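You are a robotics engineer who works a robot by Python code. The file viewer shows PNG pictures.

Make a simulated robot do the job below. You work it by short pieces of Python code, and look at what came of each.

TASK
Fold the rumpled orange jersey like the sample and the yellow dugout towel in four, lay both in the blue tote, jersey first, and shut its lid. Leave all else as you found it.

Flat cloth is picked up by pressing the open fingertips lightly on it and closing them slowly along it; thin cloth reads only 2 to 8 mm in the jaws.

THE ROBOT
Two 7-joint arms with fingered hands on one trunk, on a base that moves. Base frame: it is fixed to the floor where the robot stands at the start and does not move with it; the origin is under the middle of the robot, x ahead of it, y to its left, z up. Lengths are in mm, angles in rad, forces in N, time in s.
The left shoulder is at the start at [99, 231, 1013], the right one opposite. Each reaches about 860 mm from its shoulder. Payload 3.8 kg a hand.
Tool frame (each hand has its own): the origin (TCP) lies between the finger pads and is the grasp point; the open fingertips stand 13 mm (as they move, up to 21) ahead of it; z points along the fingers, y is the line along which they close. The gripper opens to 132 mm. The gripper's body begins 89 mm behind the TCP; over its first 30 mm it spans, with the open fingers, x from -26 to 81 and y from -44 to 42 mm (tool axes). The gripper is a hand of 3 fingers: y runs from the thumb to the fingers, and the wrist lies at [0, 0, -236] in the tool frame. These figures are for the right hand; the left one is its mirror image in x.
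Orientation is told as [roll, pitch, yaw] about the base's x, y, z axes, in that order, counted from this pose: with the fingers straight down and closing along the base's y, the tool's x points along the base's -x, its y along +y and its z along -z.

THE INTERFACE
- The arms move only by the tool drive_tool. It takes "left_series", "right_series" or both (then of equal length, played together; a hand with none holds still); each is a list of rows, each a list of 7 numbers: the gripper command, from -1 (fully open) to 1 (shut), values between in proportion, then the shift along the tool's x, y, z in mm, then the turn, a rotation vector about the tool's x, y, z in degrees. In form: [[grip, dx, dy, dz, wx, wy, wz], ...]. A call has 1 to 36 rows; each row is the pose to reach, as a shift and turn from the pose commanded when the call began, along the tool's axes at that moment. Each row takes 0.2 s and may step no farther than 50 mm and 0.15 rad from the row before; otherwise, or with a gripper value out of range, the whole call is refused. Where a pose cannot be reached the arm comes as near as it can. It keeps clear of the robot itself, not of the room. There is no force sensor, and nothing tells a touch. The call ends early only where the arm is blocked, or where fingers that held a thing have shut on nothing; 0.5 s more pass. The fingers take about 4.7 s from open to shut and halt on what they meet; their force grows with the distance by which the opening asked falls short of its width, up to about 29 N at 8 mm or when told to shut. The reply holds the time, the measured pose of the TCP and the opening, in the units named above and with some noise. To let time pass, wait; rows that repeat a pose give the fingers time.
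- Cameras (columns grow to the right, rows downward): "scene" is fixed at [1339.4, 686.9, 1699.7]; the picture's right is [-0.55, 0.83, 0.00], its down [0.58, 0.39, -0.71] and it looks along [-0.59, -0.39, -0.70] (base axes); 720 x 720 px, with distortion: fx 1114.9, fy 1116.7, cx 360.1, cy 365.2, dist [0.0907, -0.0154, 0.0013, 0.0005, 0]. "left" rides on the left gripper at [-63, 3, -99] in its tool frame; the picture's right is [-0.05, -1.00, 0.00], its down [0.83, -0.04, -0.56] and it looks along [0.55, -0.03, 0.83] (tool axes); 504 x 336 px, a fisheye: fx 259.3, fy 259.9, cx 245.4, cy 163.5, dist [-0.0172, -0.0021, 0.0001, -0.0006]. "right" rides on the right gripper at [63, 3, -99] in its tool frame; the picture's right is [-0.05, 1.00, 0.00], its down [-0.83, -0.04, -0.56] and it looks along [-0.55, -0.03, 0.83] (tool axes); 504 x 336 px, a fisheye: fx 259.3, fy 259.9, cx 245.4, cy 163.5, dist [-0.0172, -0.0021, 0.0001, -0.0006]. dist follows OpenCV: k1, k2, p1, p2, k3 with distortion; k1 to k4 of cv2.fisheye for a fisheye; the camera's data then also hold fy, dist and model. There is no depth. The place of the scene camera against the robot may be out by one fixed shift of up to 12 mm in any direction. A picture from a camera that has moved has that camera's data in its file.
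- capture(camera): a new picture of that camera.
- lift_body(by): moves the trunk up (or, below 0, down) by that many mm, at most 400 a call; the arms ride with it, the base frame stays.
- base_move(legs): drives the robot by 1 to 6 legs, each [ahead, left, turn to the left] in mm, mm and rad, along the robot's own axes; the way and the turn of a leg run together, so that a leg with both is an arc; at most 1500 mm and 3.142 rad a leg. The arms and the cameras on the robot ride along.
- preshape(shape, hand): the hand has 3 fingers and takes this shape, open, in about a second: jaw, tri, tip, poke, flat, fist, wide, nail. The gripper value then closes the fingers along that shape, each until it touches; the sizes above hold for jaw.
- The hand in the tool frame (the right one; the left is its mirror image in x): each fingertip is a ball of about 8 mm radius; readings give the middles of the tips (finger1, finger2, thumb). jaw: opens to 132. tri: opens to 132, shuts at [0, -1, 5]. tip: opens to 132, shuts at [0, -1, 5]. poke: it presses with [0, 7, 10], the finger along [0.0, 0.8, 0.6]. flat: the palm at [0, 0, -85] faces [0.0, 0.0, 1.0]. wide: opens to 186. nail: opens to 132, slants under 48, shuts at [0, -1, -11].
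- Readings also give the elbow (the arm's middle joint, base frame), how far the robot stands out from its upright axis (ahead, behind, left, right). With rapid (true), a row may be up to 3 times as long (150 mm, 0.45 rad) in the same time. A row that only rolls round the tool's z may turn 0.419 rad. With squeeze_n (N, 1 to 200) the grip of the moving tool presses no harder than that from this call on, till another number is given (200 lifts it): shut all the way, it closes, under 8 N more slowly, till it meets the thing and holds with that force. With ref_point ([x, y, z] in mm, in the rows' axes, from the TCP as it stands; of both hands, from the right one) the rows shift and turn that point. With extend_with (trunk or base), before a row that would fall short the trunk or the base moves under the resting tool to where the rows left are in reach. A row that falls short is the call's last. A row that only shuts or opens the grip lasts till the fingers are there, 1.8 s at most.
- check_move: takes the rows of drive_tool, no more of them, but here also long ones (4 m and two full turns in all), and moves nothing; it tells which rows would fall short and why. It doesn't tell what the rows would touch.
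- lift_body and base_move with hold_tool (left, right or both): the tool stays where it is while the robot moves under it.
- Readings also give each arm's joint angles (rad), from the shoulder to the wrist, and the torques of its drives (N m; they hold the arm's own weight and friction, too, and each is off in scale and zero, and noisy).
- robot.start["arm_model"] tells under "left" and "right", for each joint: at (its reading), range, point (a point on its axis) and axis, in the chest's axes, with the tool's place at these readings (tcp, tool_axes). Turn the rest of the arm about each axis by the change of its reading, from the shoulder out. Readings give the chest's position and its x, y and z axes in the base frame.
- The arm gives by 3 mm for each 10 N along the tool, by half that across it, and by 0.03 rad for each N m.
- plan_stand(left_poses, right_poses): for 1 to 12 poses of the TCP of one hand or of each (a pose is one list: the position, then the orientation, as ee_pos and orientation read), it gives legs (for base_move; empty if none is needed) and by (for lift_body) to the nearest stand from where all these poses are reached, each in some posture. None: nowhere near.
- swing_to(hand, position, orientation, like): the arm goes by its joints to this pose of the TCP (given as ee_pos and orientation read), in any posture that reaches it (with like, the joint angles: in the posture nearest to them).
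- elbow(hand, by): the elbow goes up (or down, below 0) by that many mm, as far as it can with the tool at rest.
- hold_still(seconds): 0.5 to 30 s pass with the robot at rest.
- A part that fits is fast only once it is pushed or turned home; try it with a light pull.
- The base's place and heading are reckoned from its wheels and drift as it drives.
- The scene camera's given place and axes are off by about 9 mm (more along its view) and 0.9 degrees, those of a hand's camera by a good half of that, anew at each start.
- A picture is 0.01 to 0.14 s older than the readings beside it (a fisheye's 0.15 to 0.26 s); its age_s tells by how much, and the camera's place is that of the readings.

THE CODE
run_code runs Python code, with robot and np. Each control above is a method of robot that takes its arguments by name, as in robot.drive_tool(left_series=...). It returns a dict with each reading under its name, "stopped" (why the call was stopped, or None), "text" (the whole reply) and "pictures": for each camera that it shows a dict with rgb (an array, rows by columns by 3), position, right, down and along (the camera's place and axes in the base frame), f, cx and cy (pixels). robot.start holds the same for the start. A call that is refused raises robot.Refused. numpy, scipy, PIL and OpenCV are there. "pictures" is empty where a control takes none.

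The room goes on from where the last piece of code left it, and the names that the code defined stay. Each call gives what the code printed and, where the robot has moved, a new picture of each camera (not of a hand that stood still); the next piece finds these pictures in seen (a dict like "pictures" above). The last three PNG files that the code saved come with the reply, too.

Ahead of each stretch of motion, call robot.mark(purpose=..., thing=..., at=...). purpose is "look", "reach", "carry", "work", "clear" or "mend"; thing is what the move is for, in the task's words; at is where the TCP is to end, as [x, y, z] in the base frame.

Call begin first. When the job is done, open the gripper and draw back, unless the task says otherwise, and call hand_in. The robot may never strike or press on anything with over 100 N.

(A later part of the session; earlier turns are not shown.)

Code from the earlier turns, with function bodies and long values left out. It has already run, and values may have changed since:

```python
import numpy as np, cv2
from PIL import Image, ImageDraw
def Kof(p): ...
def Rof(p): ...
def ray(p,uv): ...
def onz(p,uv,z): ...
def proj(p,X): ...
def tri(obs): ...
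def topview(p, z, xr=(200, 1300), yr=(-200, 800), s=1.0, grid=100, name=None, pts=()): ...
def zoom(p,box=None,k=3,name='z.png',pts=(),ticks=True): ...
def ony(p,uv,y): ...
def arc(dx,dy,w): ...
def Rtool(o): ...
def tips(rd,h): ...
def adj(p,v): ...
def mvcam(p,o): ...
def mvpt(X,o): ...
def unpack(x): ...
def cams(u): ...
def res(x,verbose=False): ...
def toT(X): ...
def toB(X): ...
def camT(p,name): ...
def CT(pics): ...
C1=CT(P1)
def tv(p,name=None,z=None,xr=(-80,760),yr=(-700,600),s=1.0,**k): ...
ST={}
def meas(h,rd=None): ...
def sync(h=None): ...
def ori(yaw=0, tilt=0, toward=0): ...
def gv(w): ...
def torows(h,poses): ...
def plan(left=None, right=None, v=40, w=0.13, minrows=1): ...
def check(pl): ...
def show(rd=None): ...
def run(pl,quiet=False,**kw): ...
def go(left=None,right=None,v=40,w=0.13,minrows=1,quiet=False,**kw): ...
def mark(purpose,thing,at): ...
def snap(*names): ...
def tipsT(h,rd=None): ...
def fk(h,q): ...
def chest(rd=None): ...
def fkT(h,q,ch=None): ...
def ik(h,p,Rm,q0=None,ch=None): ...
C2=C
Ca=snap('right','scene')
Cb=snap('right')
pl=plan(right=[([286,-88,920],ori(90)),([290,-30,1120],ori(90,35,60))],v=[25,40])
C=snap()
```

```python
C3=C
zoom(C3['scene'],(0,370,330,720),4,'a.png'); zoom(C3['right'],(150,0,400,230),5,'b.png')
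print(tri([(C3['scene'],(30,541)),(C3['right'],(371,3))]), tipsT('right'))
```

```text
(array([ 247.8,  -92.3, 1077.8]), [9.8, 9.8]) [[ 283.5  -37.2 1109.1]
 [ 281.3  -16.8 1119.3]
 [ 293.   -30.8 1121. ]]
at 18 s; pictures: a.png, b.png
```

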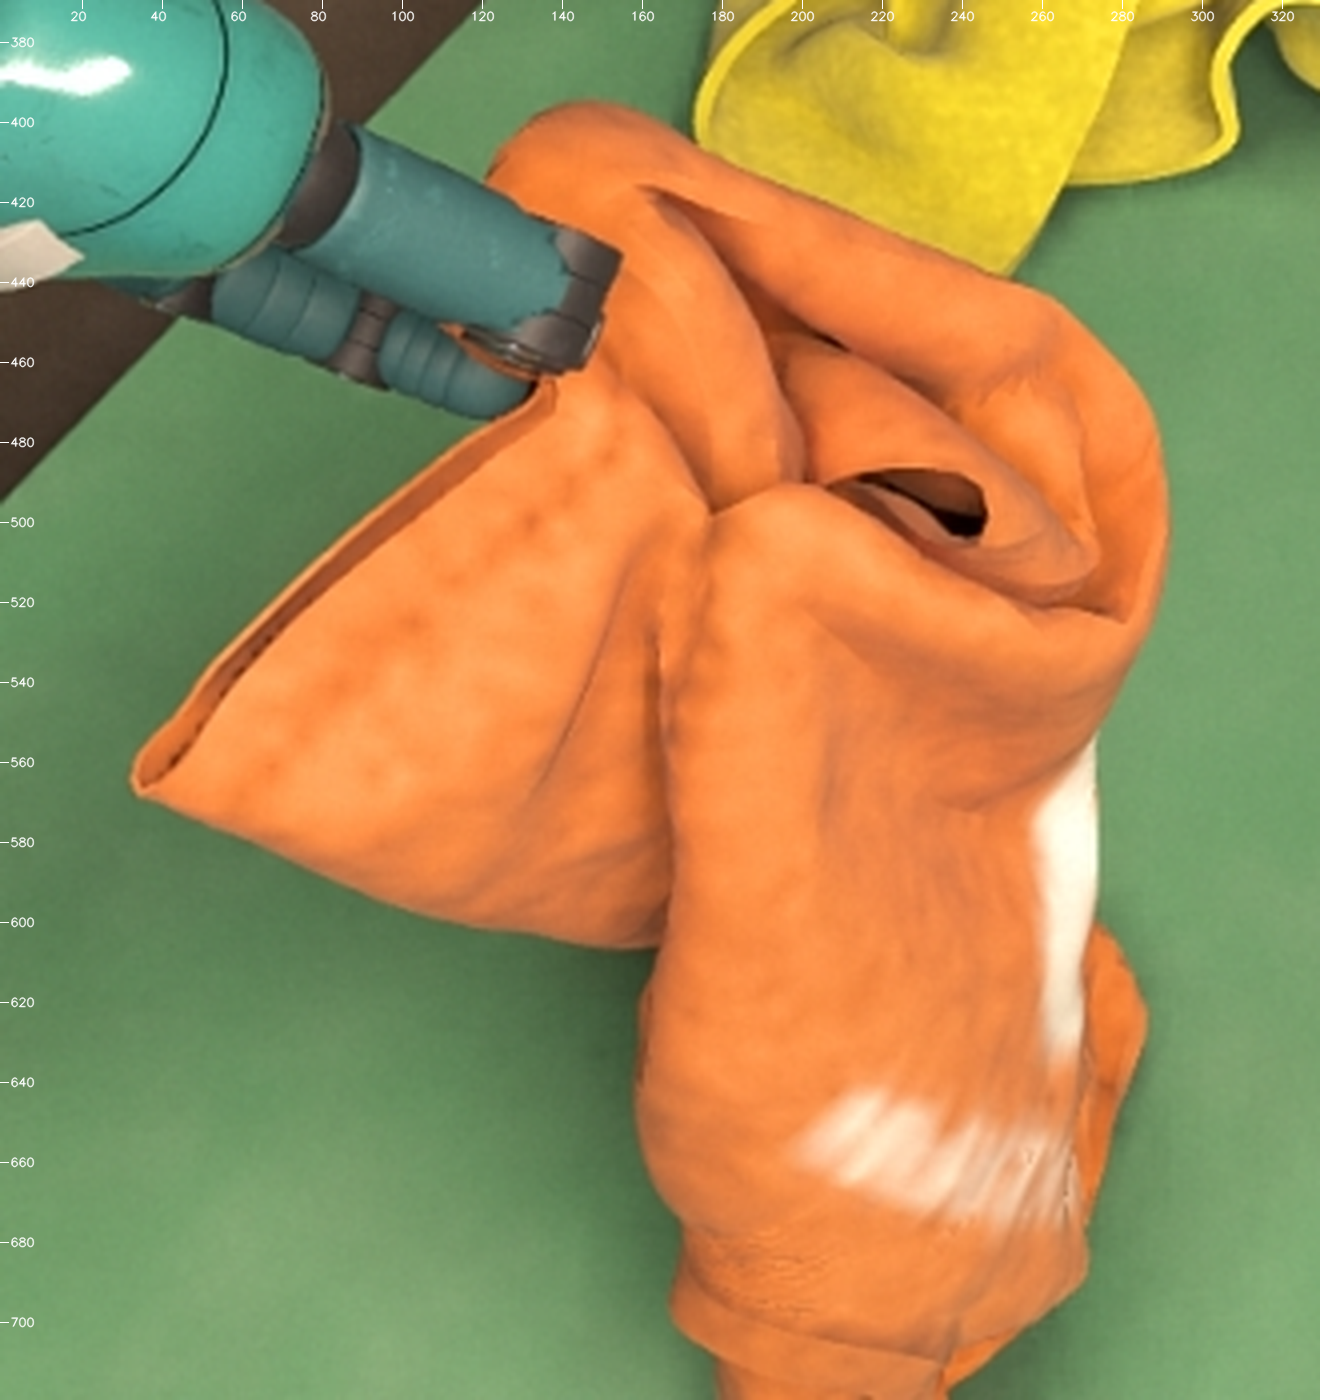

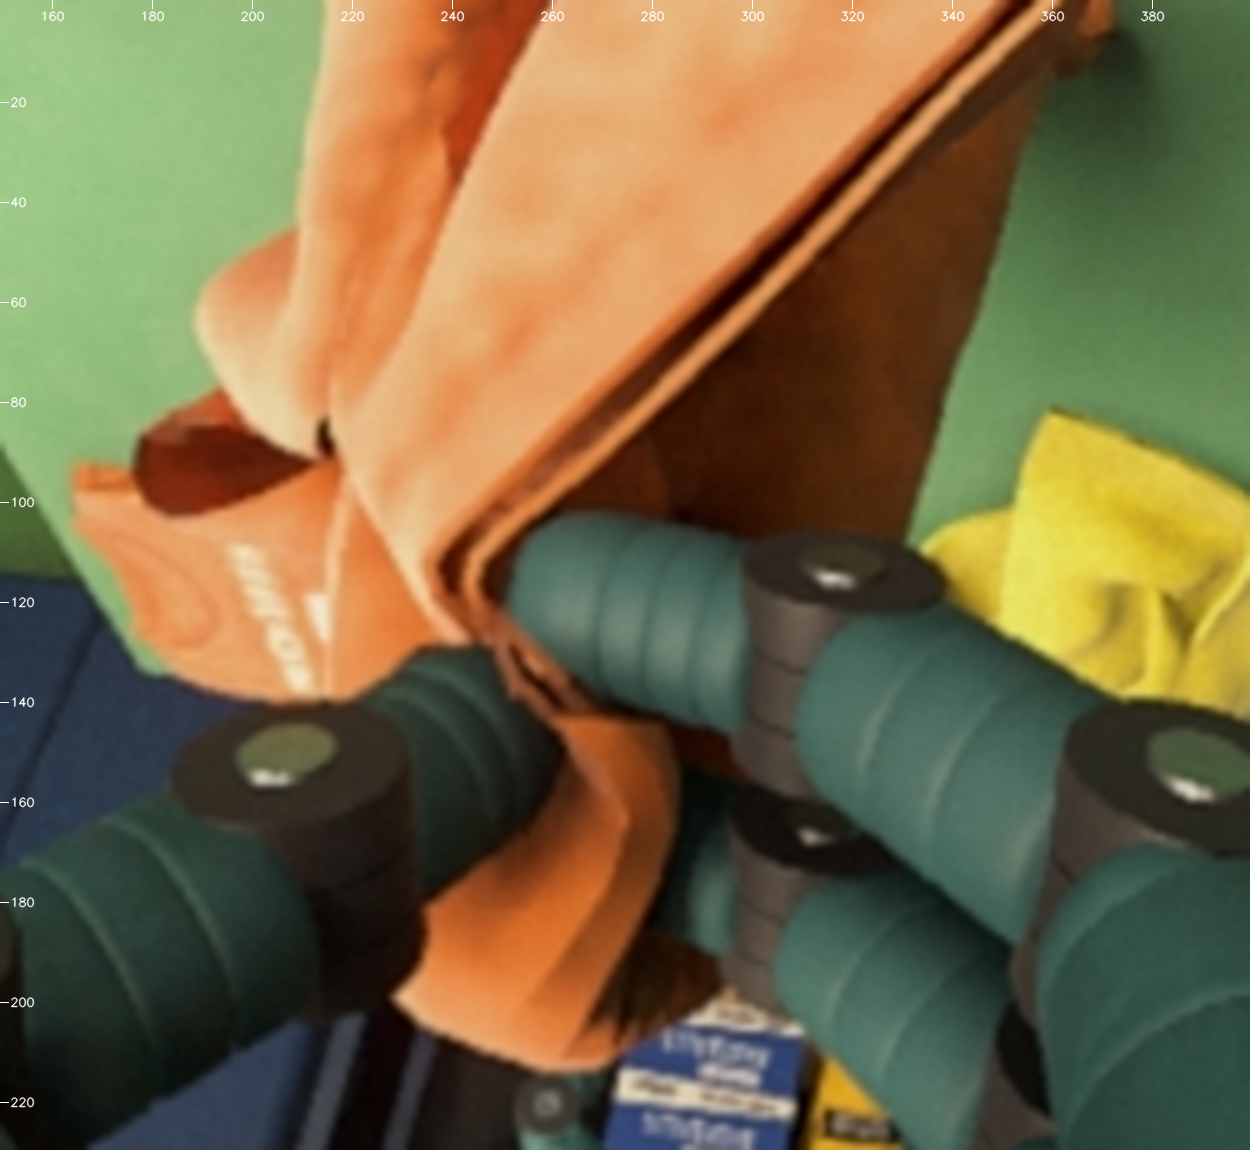

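```python
pl=plan(right=[([385,-90,1250],ori(45,40,40)),([330,-55,1130],ori(0,30,30)),([230,0,930],ori(-20,15,20)),([165,30,835],ori(-20,5,20))],v=[40,40,40,30])
print(len(pl['right']),check(pl))
mark('work','orange jersey: draw it out and set the hem down',[165,30,835])
run(pl)
C=snap(); zoom(C['scene'],(0,330,450,720),3,'a.png'); zoom(C['left'],None,2.5,'b.png'); zoom(C['right'],None,2.5,'c.png')
```

```text
23 every row is in reach
right fingertips at the last pose, as now bent (base frame): [[913.0, 135.0, 832.0], [918.0, 159.0, 832.0], [927.0, 144.0, 835.0]]
left at [ 259.6  259.7 1040.2] err [-0.4 -0.3  0.2] 0.004 w 79.5 q [ 2.77  1.29 -1.72  1.43 -1.05  1.85  0.7 ] tq [12.06 -0.19  6.11 -2.89  0.02 -0.05  0.02]
right at [164.6  30.1 834.9] err [-0.4  0.1 -0.1] 0.006 w 6.9 q [ 2.36  0.76 -1.44  1.91  1.74 -1.45  0.45] tq [10.74  3.53  9.56 -1.17  0.02  0.27  0.05]
t 23.9 stopped None trunk [-293.0, 189.0] base [-268.7   -0.9] {"right joints allow a turn about the tool's z of": [2.618, -3.316]}
at 24 s; pictures: scene, right, a.png, b.png, c.png
```

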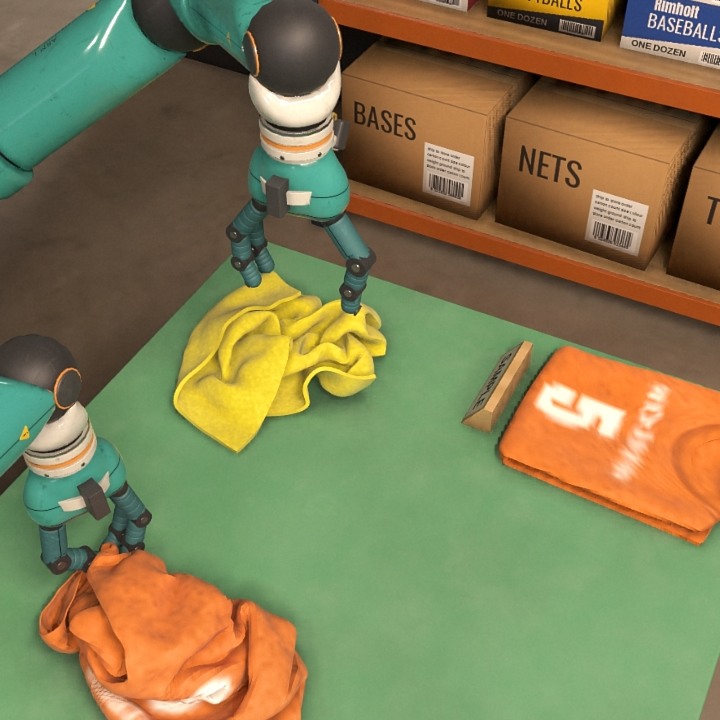

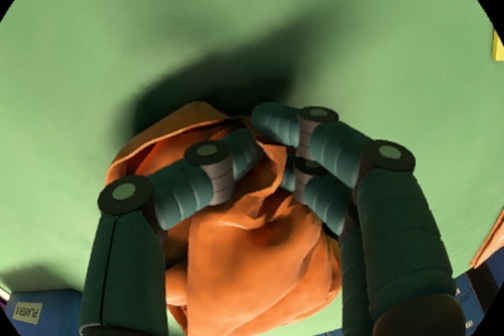

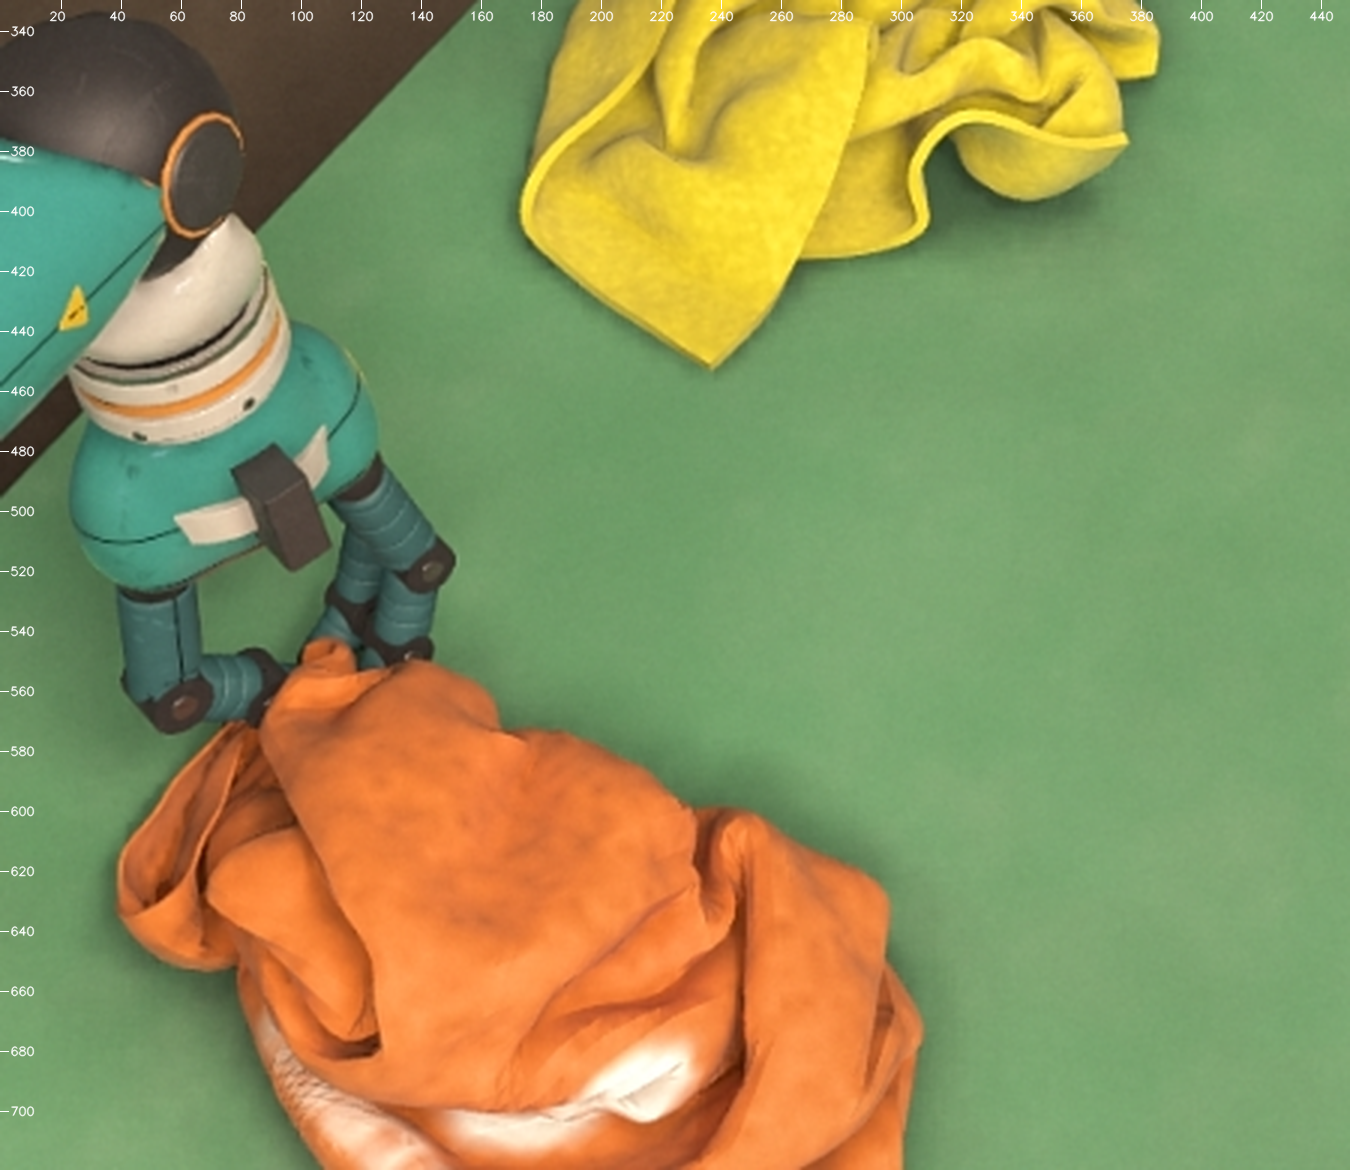

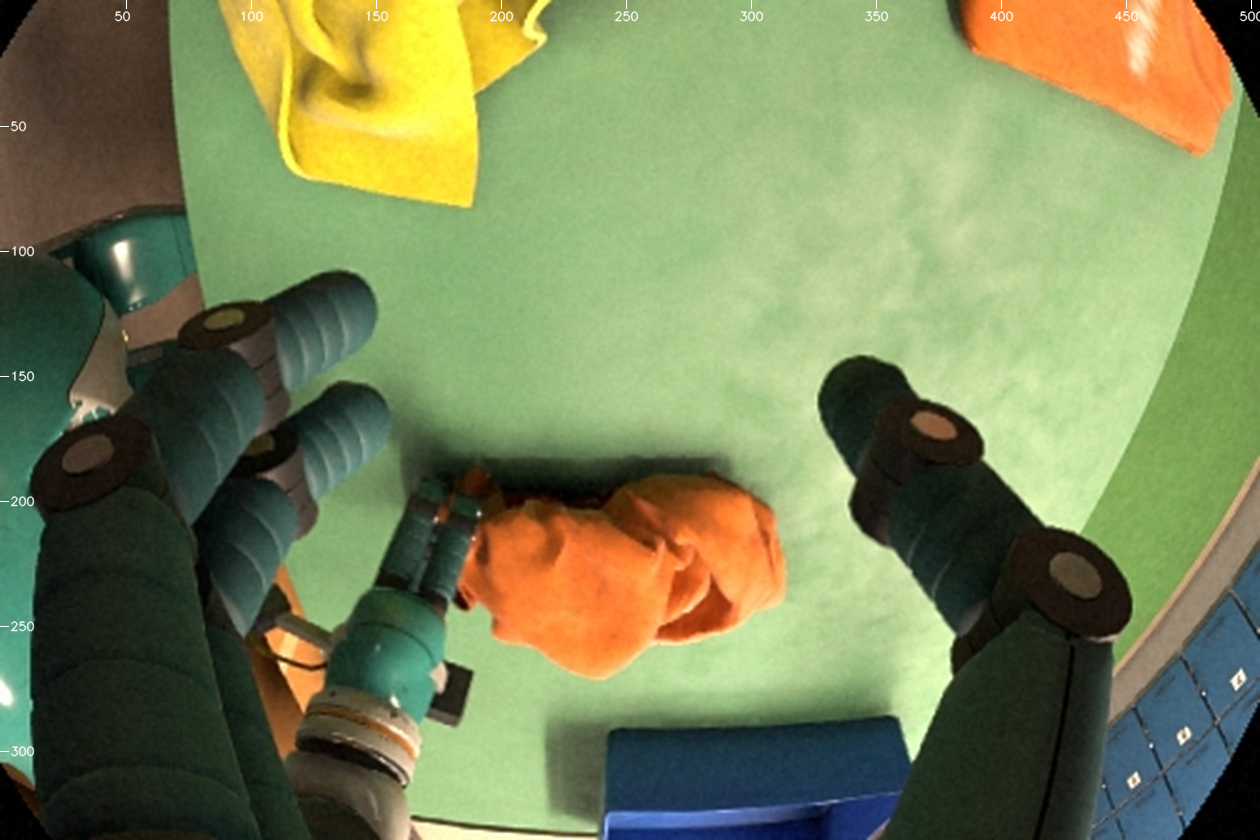

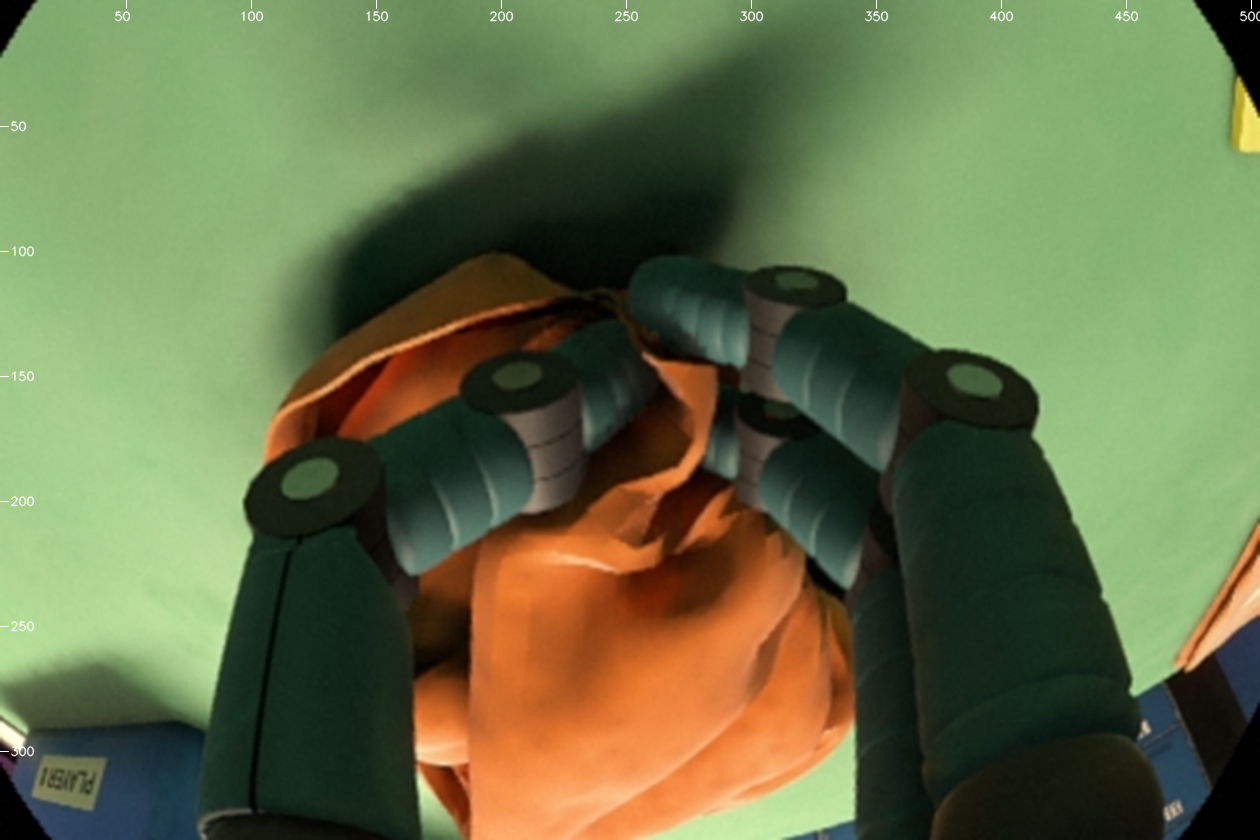

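```python
mark('clear','orange jersey',[165,-10,960])
go(right=[(None,None,gv(60))],quiet=True)
go(right=[([160,25,880],None,gv(70)),([165,-10,960],ori(0))],v=[25,35])
C=snap(); zoom(C['scene'],(0,480,330,720),4,'a.png'); zoom(C['left'],(150,140,360,300),5,'b.png'); zoom(C['right'],(100,40,400,300),4,'c.png')
```

```text
left at [ 259.7  259.9 1040.1] err [-0.3 -0.1  0.1] 0.004 w 79.5 q [ 2.77  1.29 -1.72  1.42 -1.05  1.85  0.7 ] tq [12.65 -0.92  6.29 -2.98  0.03  0.06  0.07]
right at [164.9  -9.8 959.9] err [-0.1  0.2 -0.1] 0.003 w 70.3 q [ 2.48  0.86 -1.26  1.76  2.01 -1.73 -0.06] tq [10.56  2.11  8.43 -2.11 -0.07  0.16  0.08]
t 27.2 stopped None trunk [-293.0, 189.0] base [-268.7   -0.8] {"right joints allow a turn about the tool's z of": [3.316, -2.967]}
at 27 s; pictures: scene, right, a.png, b.png, c.png
```

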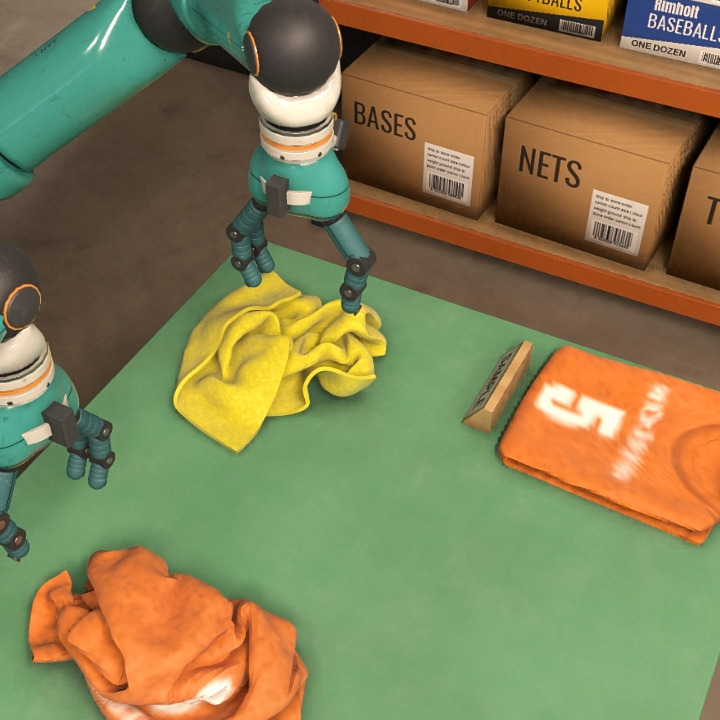

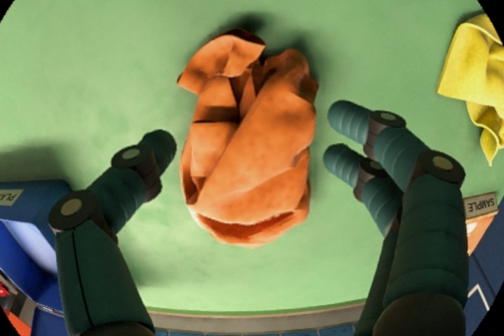

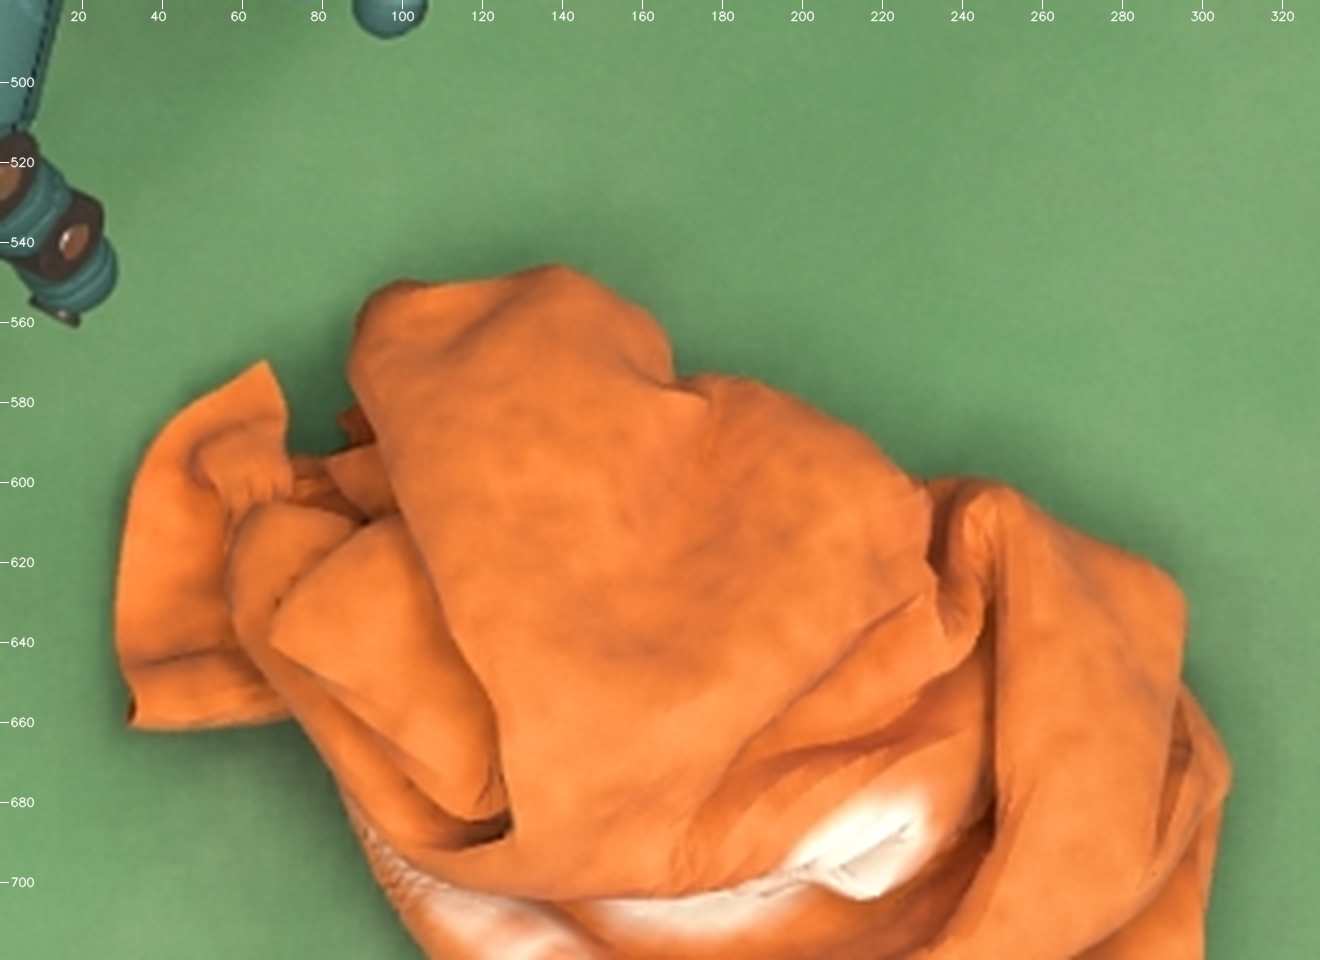

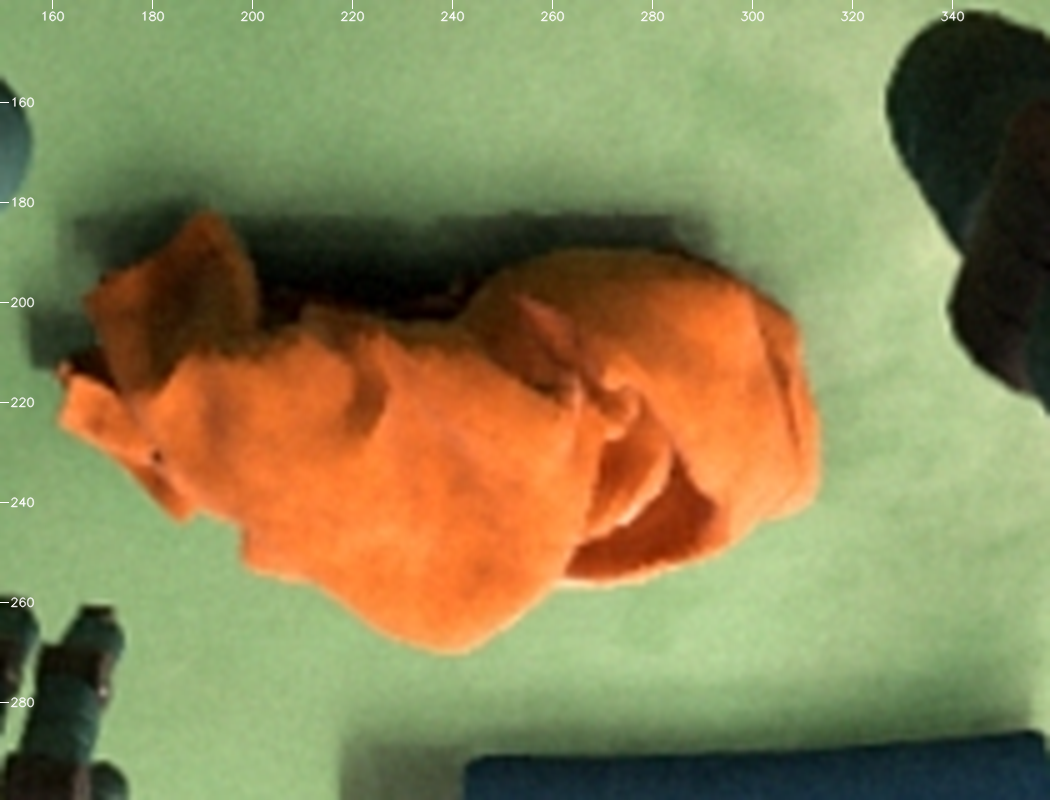

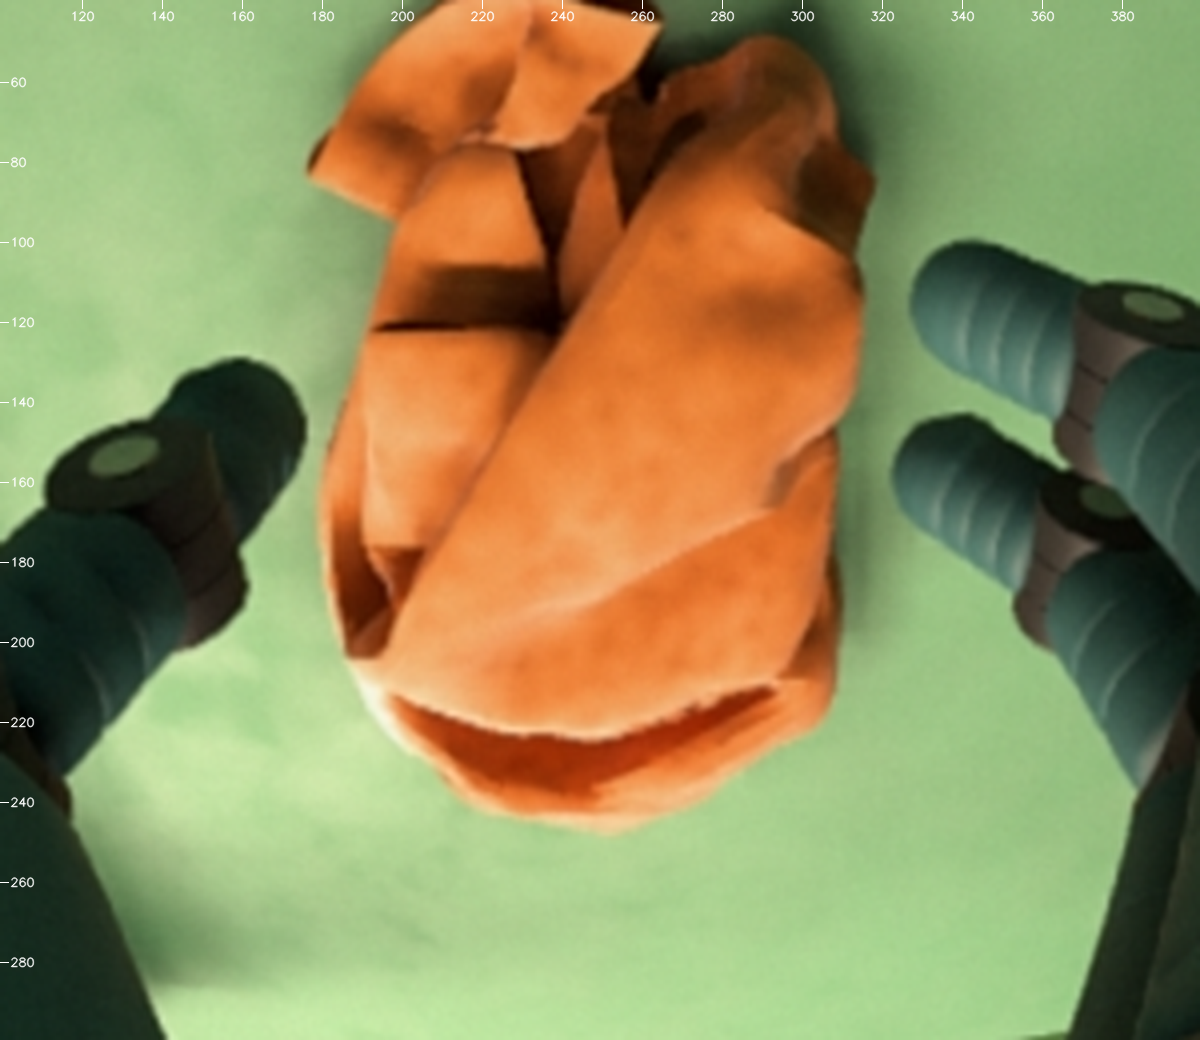

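```python
C4=C
print('c1',tri([(C['left'],(190.5,181.5)),(C['right'],(318,86))]))
print('c1b',tri([(C['left'],(166,199)),(C['right'],(289,48))]))
print('sl1',tri([(C['scene'],(66,570)),(C['left'],(162,222)),(C['right'],(264,45))]))
print('sl2',tri([(C['scene'],(32,660)),(C['left'],(186,243)),(C['right'],(176,82))]))
print('x',tri([(C['scene'],(67,639)),(C['left'],(198,251)),(C['right'],(190,123))]))
print('y',tri([(C['scene'],(167,575)),(C['right'],(294,165))]))
zoom(C['right'],(160,15,340,140),7,'a.png'); zoom(C['left'],(150,170,230,260),10,'b.png')
```

```text
c1 (array([185.3,  59.6, 809.5]), [0.2, 0.2])
c1b (array([143.5,  28.4, 822.2]), [0.6, 0.6])
sl1 (array([139.9,   1.7, 845.8]), [5.0, 3.9, 3.4])
sl2 (array([167.8, -78.7, 826.9]), [0.9, 0.7, 1.3])
x (array([197.6, -61.8, 856.8]), [0.6, 0.8, 0.6])
y (array([241.4,  26.9, 865.2]), [0.1, 0.1])
at 27 s; pictures: a.png, b.png
```

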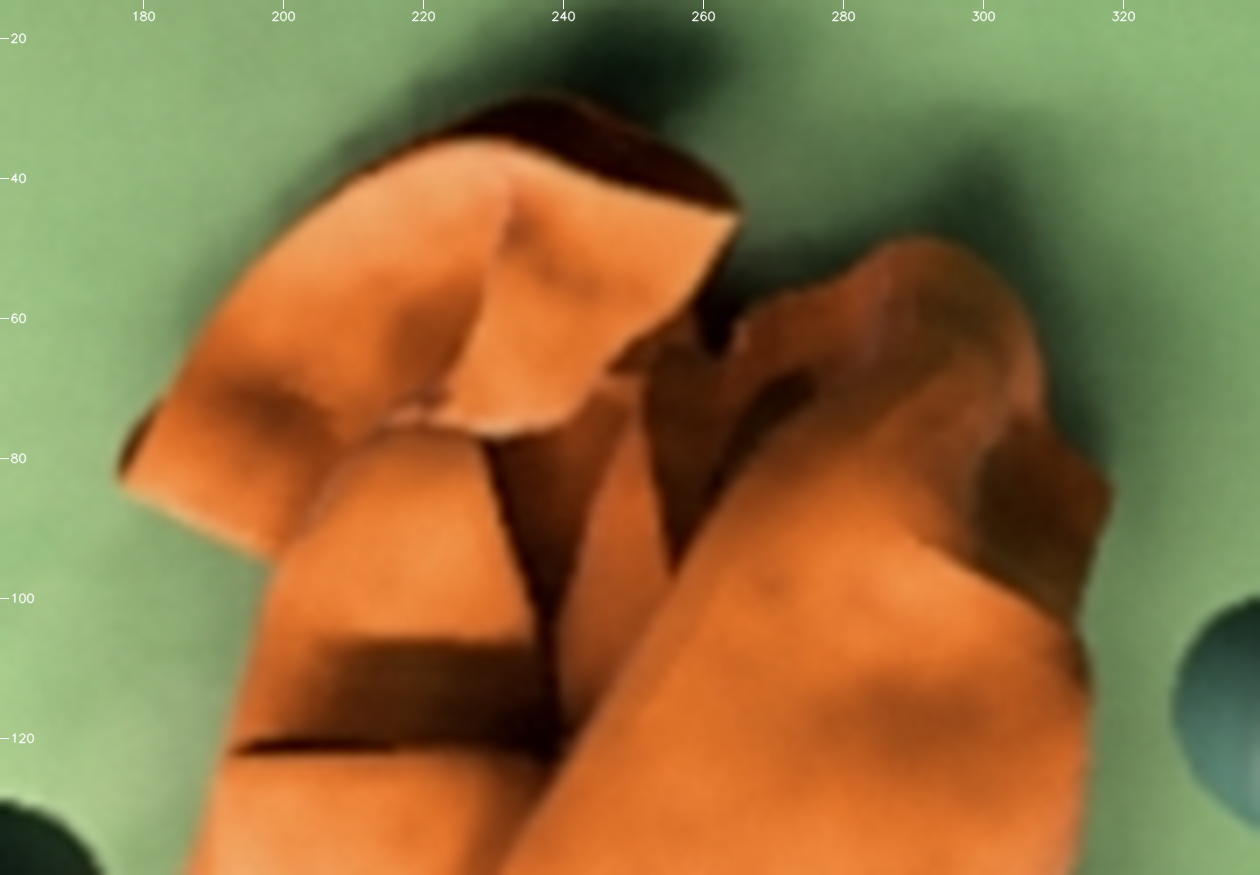

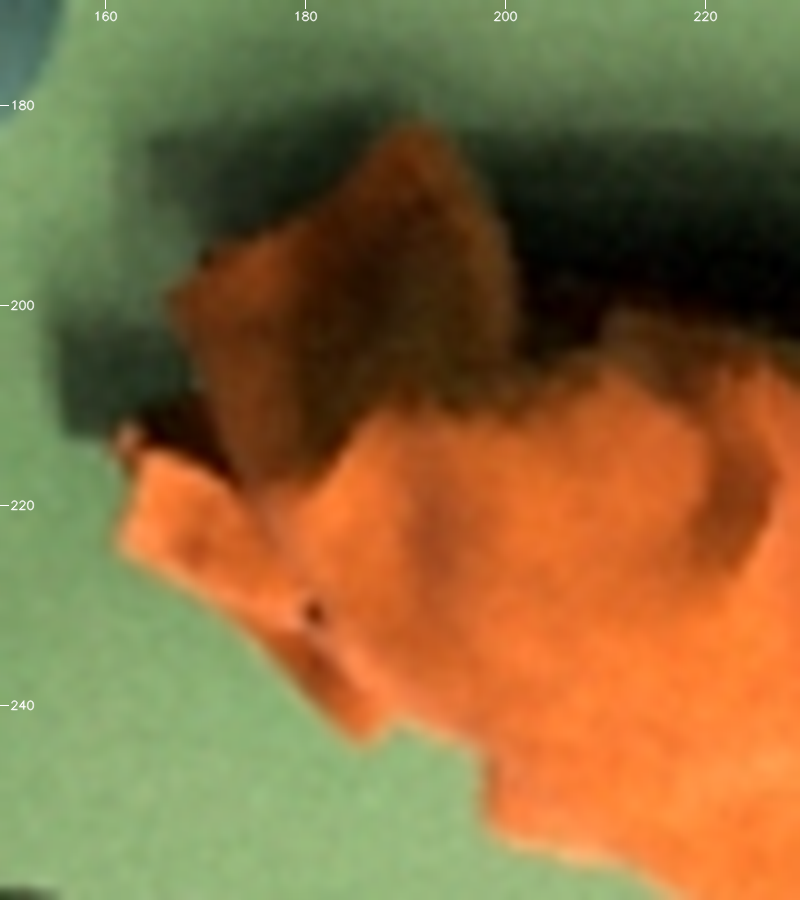

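```python
a=tv(C4['right'],None,z=828,xr=(80,280),yr=(-130,110),s=3,grid=20); b=tv(C4['scene'],None,z=828,xr=(80,280),yr=(-130,110),s=3,grid=20)
Image.fromarray(np.hstack([a,b])).save('a.png')
oR=ori(35,10,90); oL=ori(-40,30,-50)
print(oR,oL)
print(check(plan(right=[([160,-66,870],oR),([160,-66,819],)],left=[([140,85,890],oL),([170,42,824],)])))
```

```text
[[-0.8 -0.6  0. ]
 [-0.6  0.8  0.2]
 [-0.1  0.1 -1. ]] [[-0.7  0.7  0.3]
 [ 0.5  0.7 -0.4]
 [-0.5 -0.1 -0.9]]
every row is in reach
left fingertips at the last pose, as now bent (base frame): [[880.0, 186.0, 820.0], [869.0, 169.0, 809.0], [953.0, 122.0, 824.0]]
right fingertips at the last pose, as now bent (base frame): [[995.0, 113.0, 819.0], [979.0, 131.0, 820.0], [1051.0, 179.0, 809.0]]
at 27 s; pictures: scene, a.png
```

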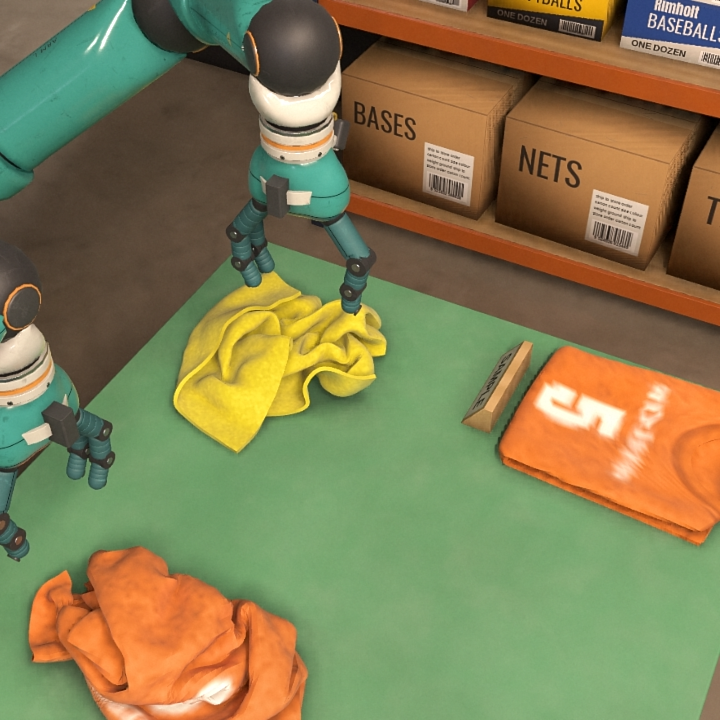

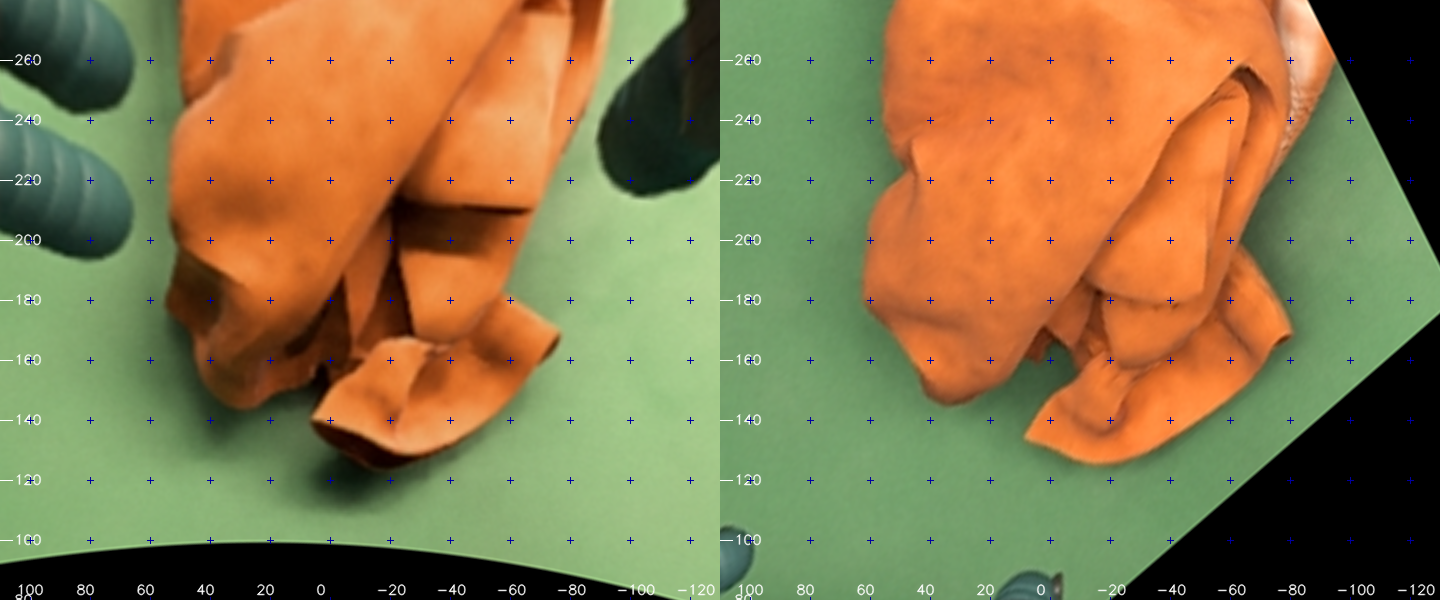

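```python
oR=ori(30,5,90); oL=ori(-40,30,-50)
mark('reach','sleeve end and hem corner of the orange jersey',[161,-66,820])
go(right=[([160,-66,875],oR,gv(40)),([161,-66,820],)],left=[([150,150,960],ori(0,25,-70),gv(70)),([125,110,905],oL)],v=[35,25],w=0.14,quiet=True)
Ca=snap('right')
go(right=[(None,None,1.0)],minrows=2)
C=snap()
Image.fromarray(np.vstack([zoom(Ca['right'],(60,40,440,280),2.5,None),zoom(C['right'],(60,40,440,280),2.5,None)])).save('a.png'); zoom(C['left'],None,3,'b.png')
```

```text
left at [125.2 110.4 905. ] err [ 0.2  0.4 -0. ] 0.002 w 70.3 q [ 1.86  1.44 -0.71  2.51 -1.46  1.36 -0.68] tq [ 9.76  4.53  5.69 -3.07 -0.24 -0.4   0.02]
right at [160.4 -66.1 820.2] err [-0.6 -0.1  0.2] 0.005 w 0.0 q [ 2.13  1.07 -1.28  2.09  1.75 -1.49 -0.57] tq [10.01  2.68  9.06 -0.8   0.    0.12  0.06]
t 34.7 stopped None trunk [-293.0, 189.0] base [-268.7   -0.9] {"right joints allow a turn about the tool's z of": [3.665, -2.443]}
at 35 s; pictures: scene, right, left, a.png, b.png
```

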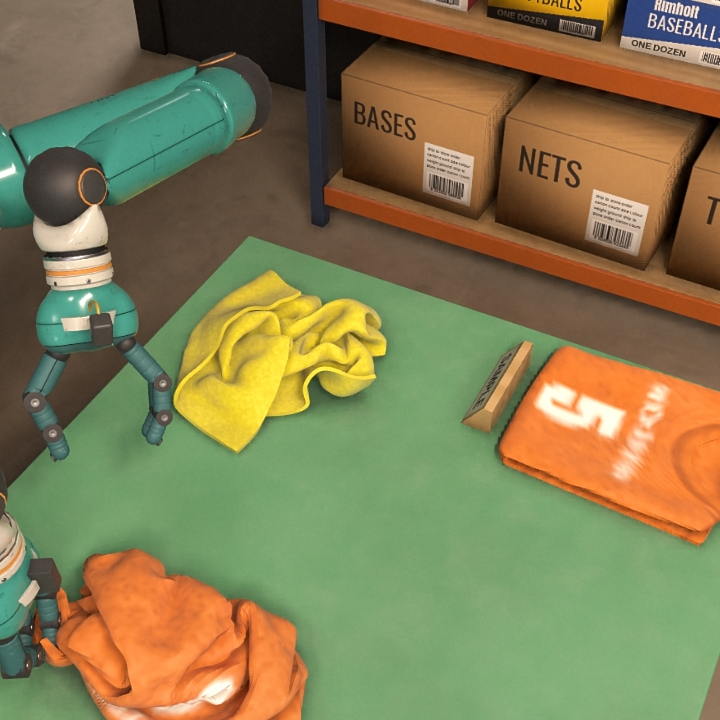

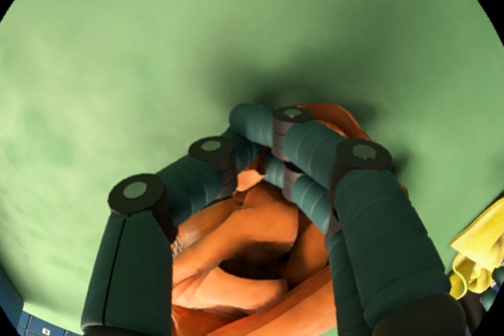

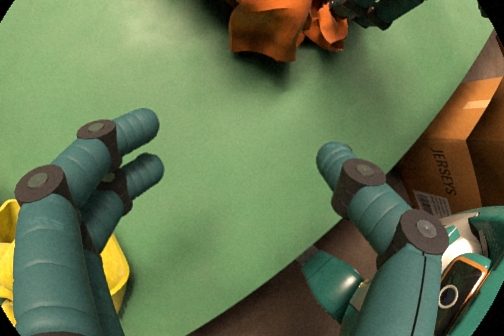

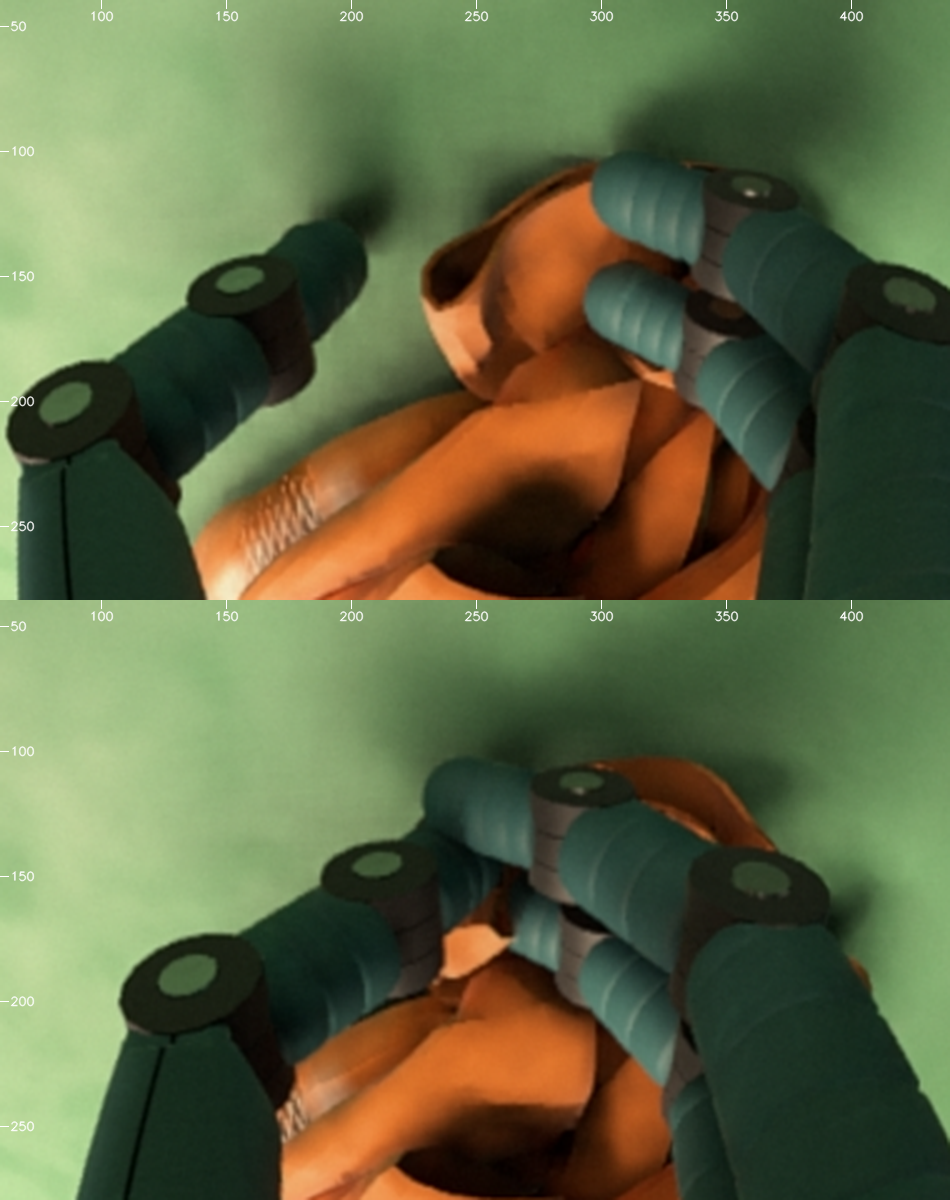

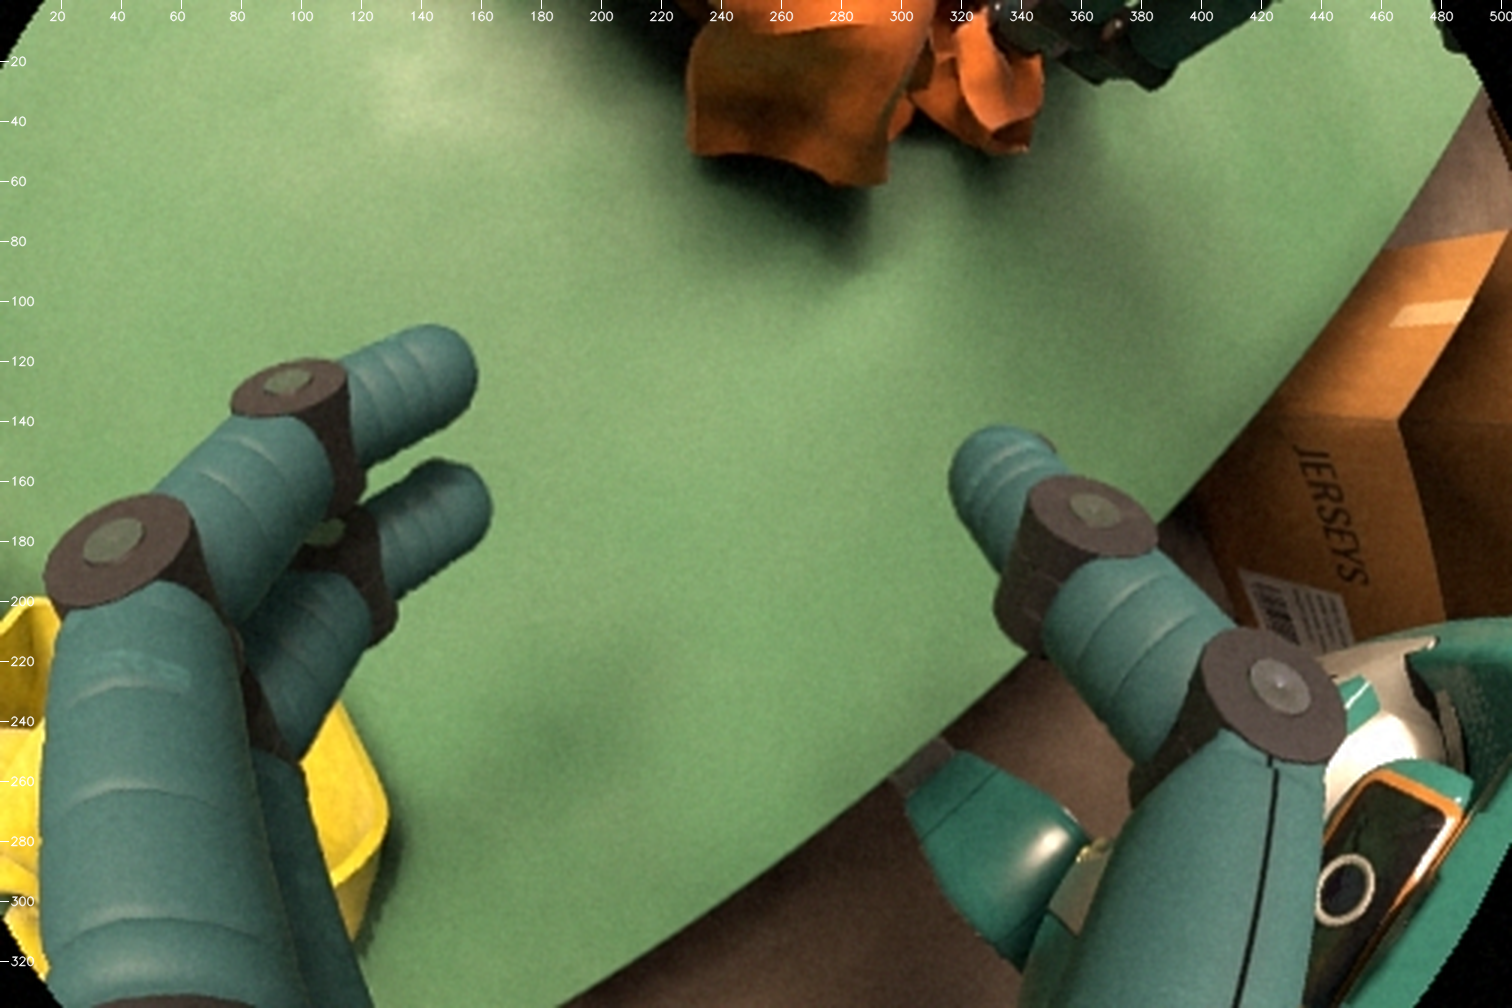

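```python
print(ST['r']['right_fingertips'])
oL=ori(-50,25,-50)
mark('reach','hem corner of the orange jersey',[168,38,823])
go(right=[([150,-90,850],None),([135,-135,870],ori(30,15,90))],left=[([140,78,880],oL,gv(64)),([152,58,858],)],v=[25,25])
C=snap(); zoom(C['left'],(60,20,440,280),3,'a.png'); zoom(C['right'],(60,20,440,280),3,'b.png'); print(ST['r']['right_fingertips'])
```

```text
[[12.2, -2.6, 4.0], [-12.3, 5.2, 6.8], [0.3, -3.9, 3.0]]
left at [151.7  58.2 858. ] err [-0.3  0.2 -0. ] 0.003 w 63.7 q [ 1.89  1.14 -0.9   2.38 -1.66  1.47 -0.77] tq [12.23  4.97  6.45 -1.31 -0.23 -0.32  0.06]
right at [ 134.6 -135.3  869.8] err [-0.4 -0.3 -0.2] 0.004 w 0.0 q [ 2.05  1.45 -1.1   2.27  1.94 -1.4  -0.77] tq [ 7.55  2.36  8.42 -1.36 -0.04  0.46  0.12]
t 36.0 stopped None trunk [-293.0, 189.0] base [-268.7   -0.8] {"left joints allow a turn about the tool's z of": [2.094, -3.84], "right joints allow a turn about the tool's z of": [3.84, -2.269]}
[[12.2, -2.6, 4.0], [-12.3, 5.2, 6.8], [0.3, -3.9, 3.0]]
at 37 s; pictures: scene, right, left, a.png, b.png
```

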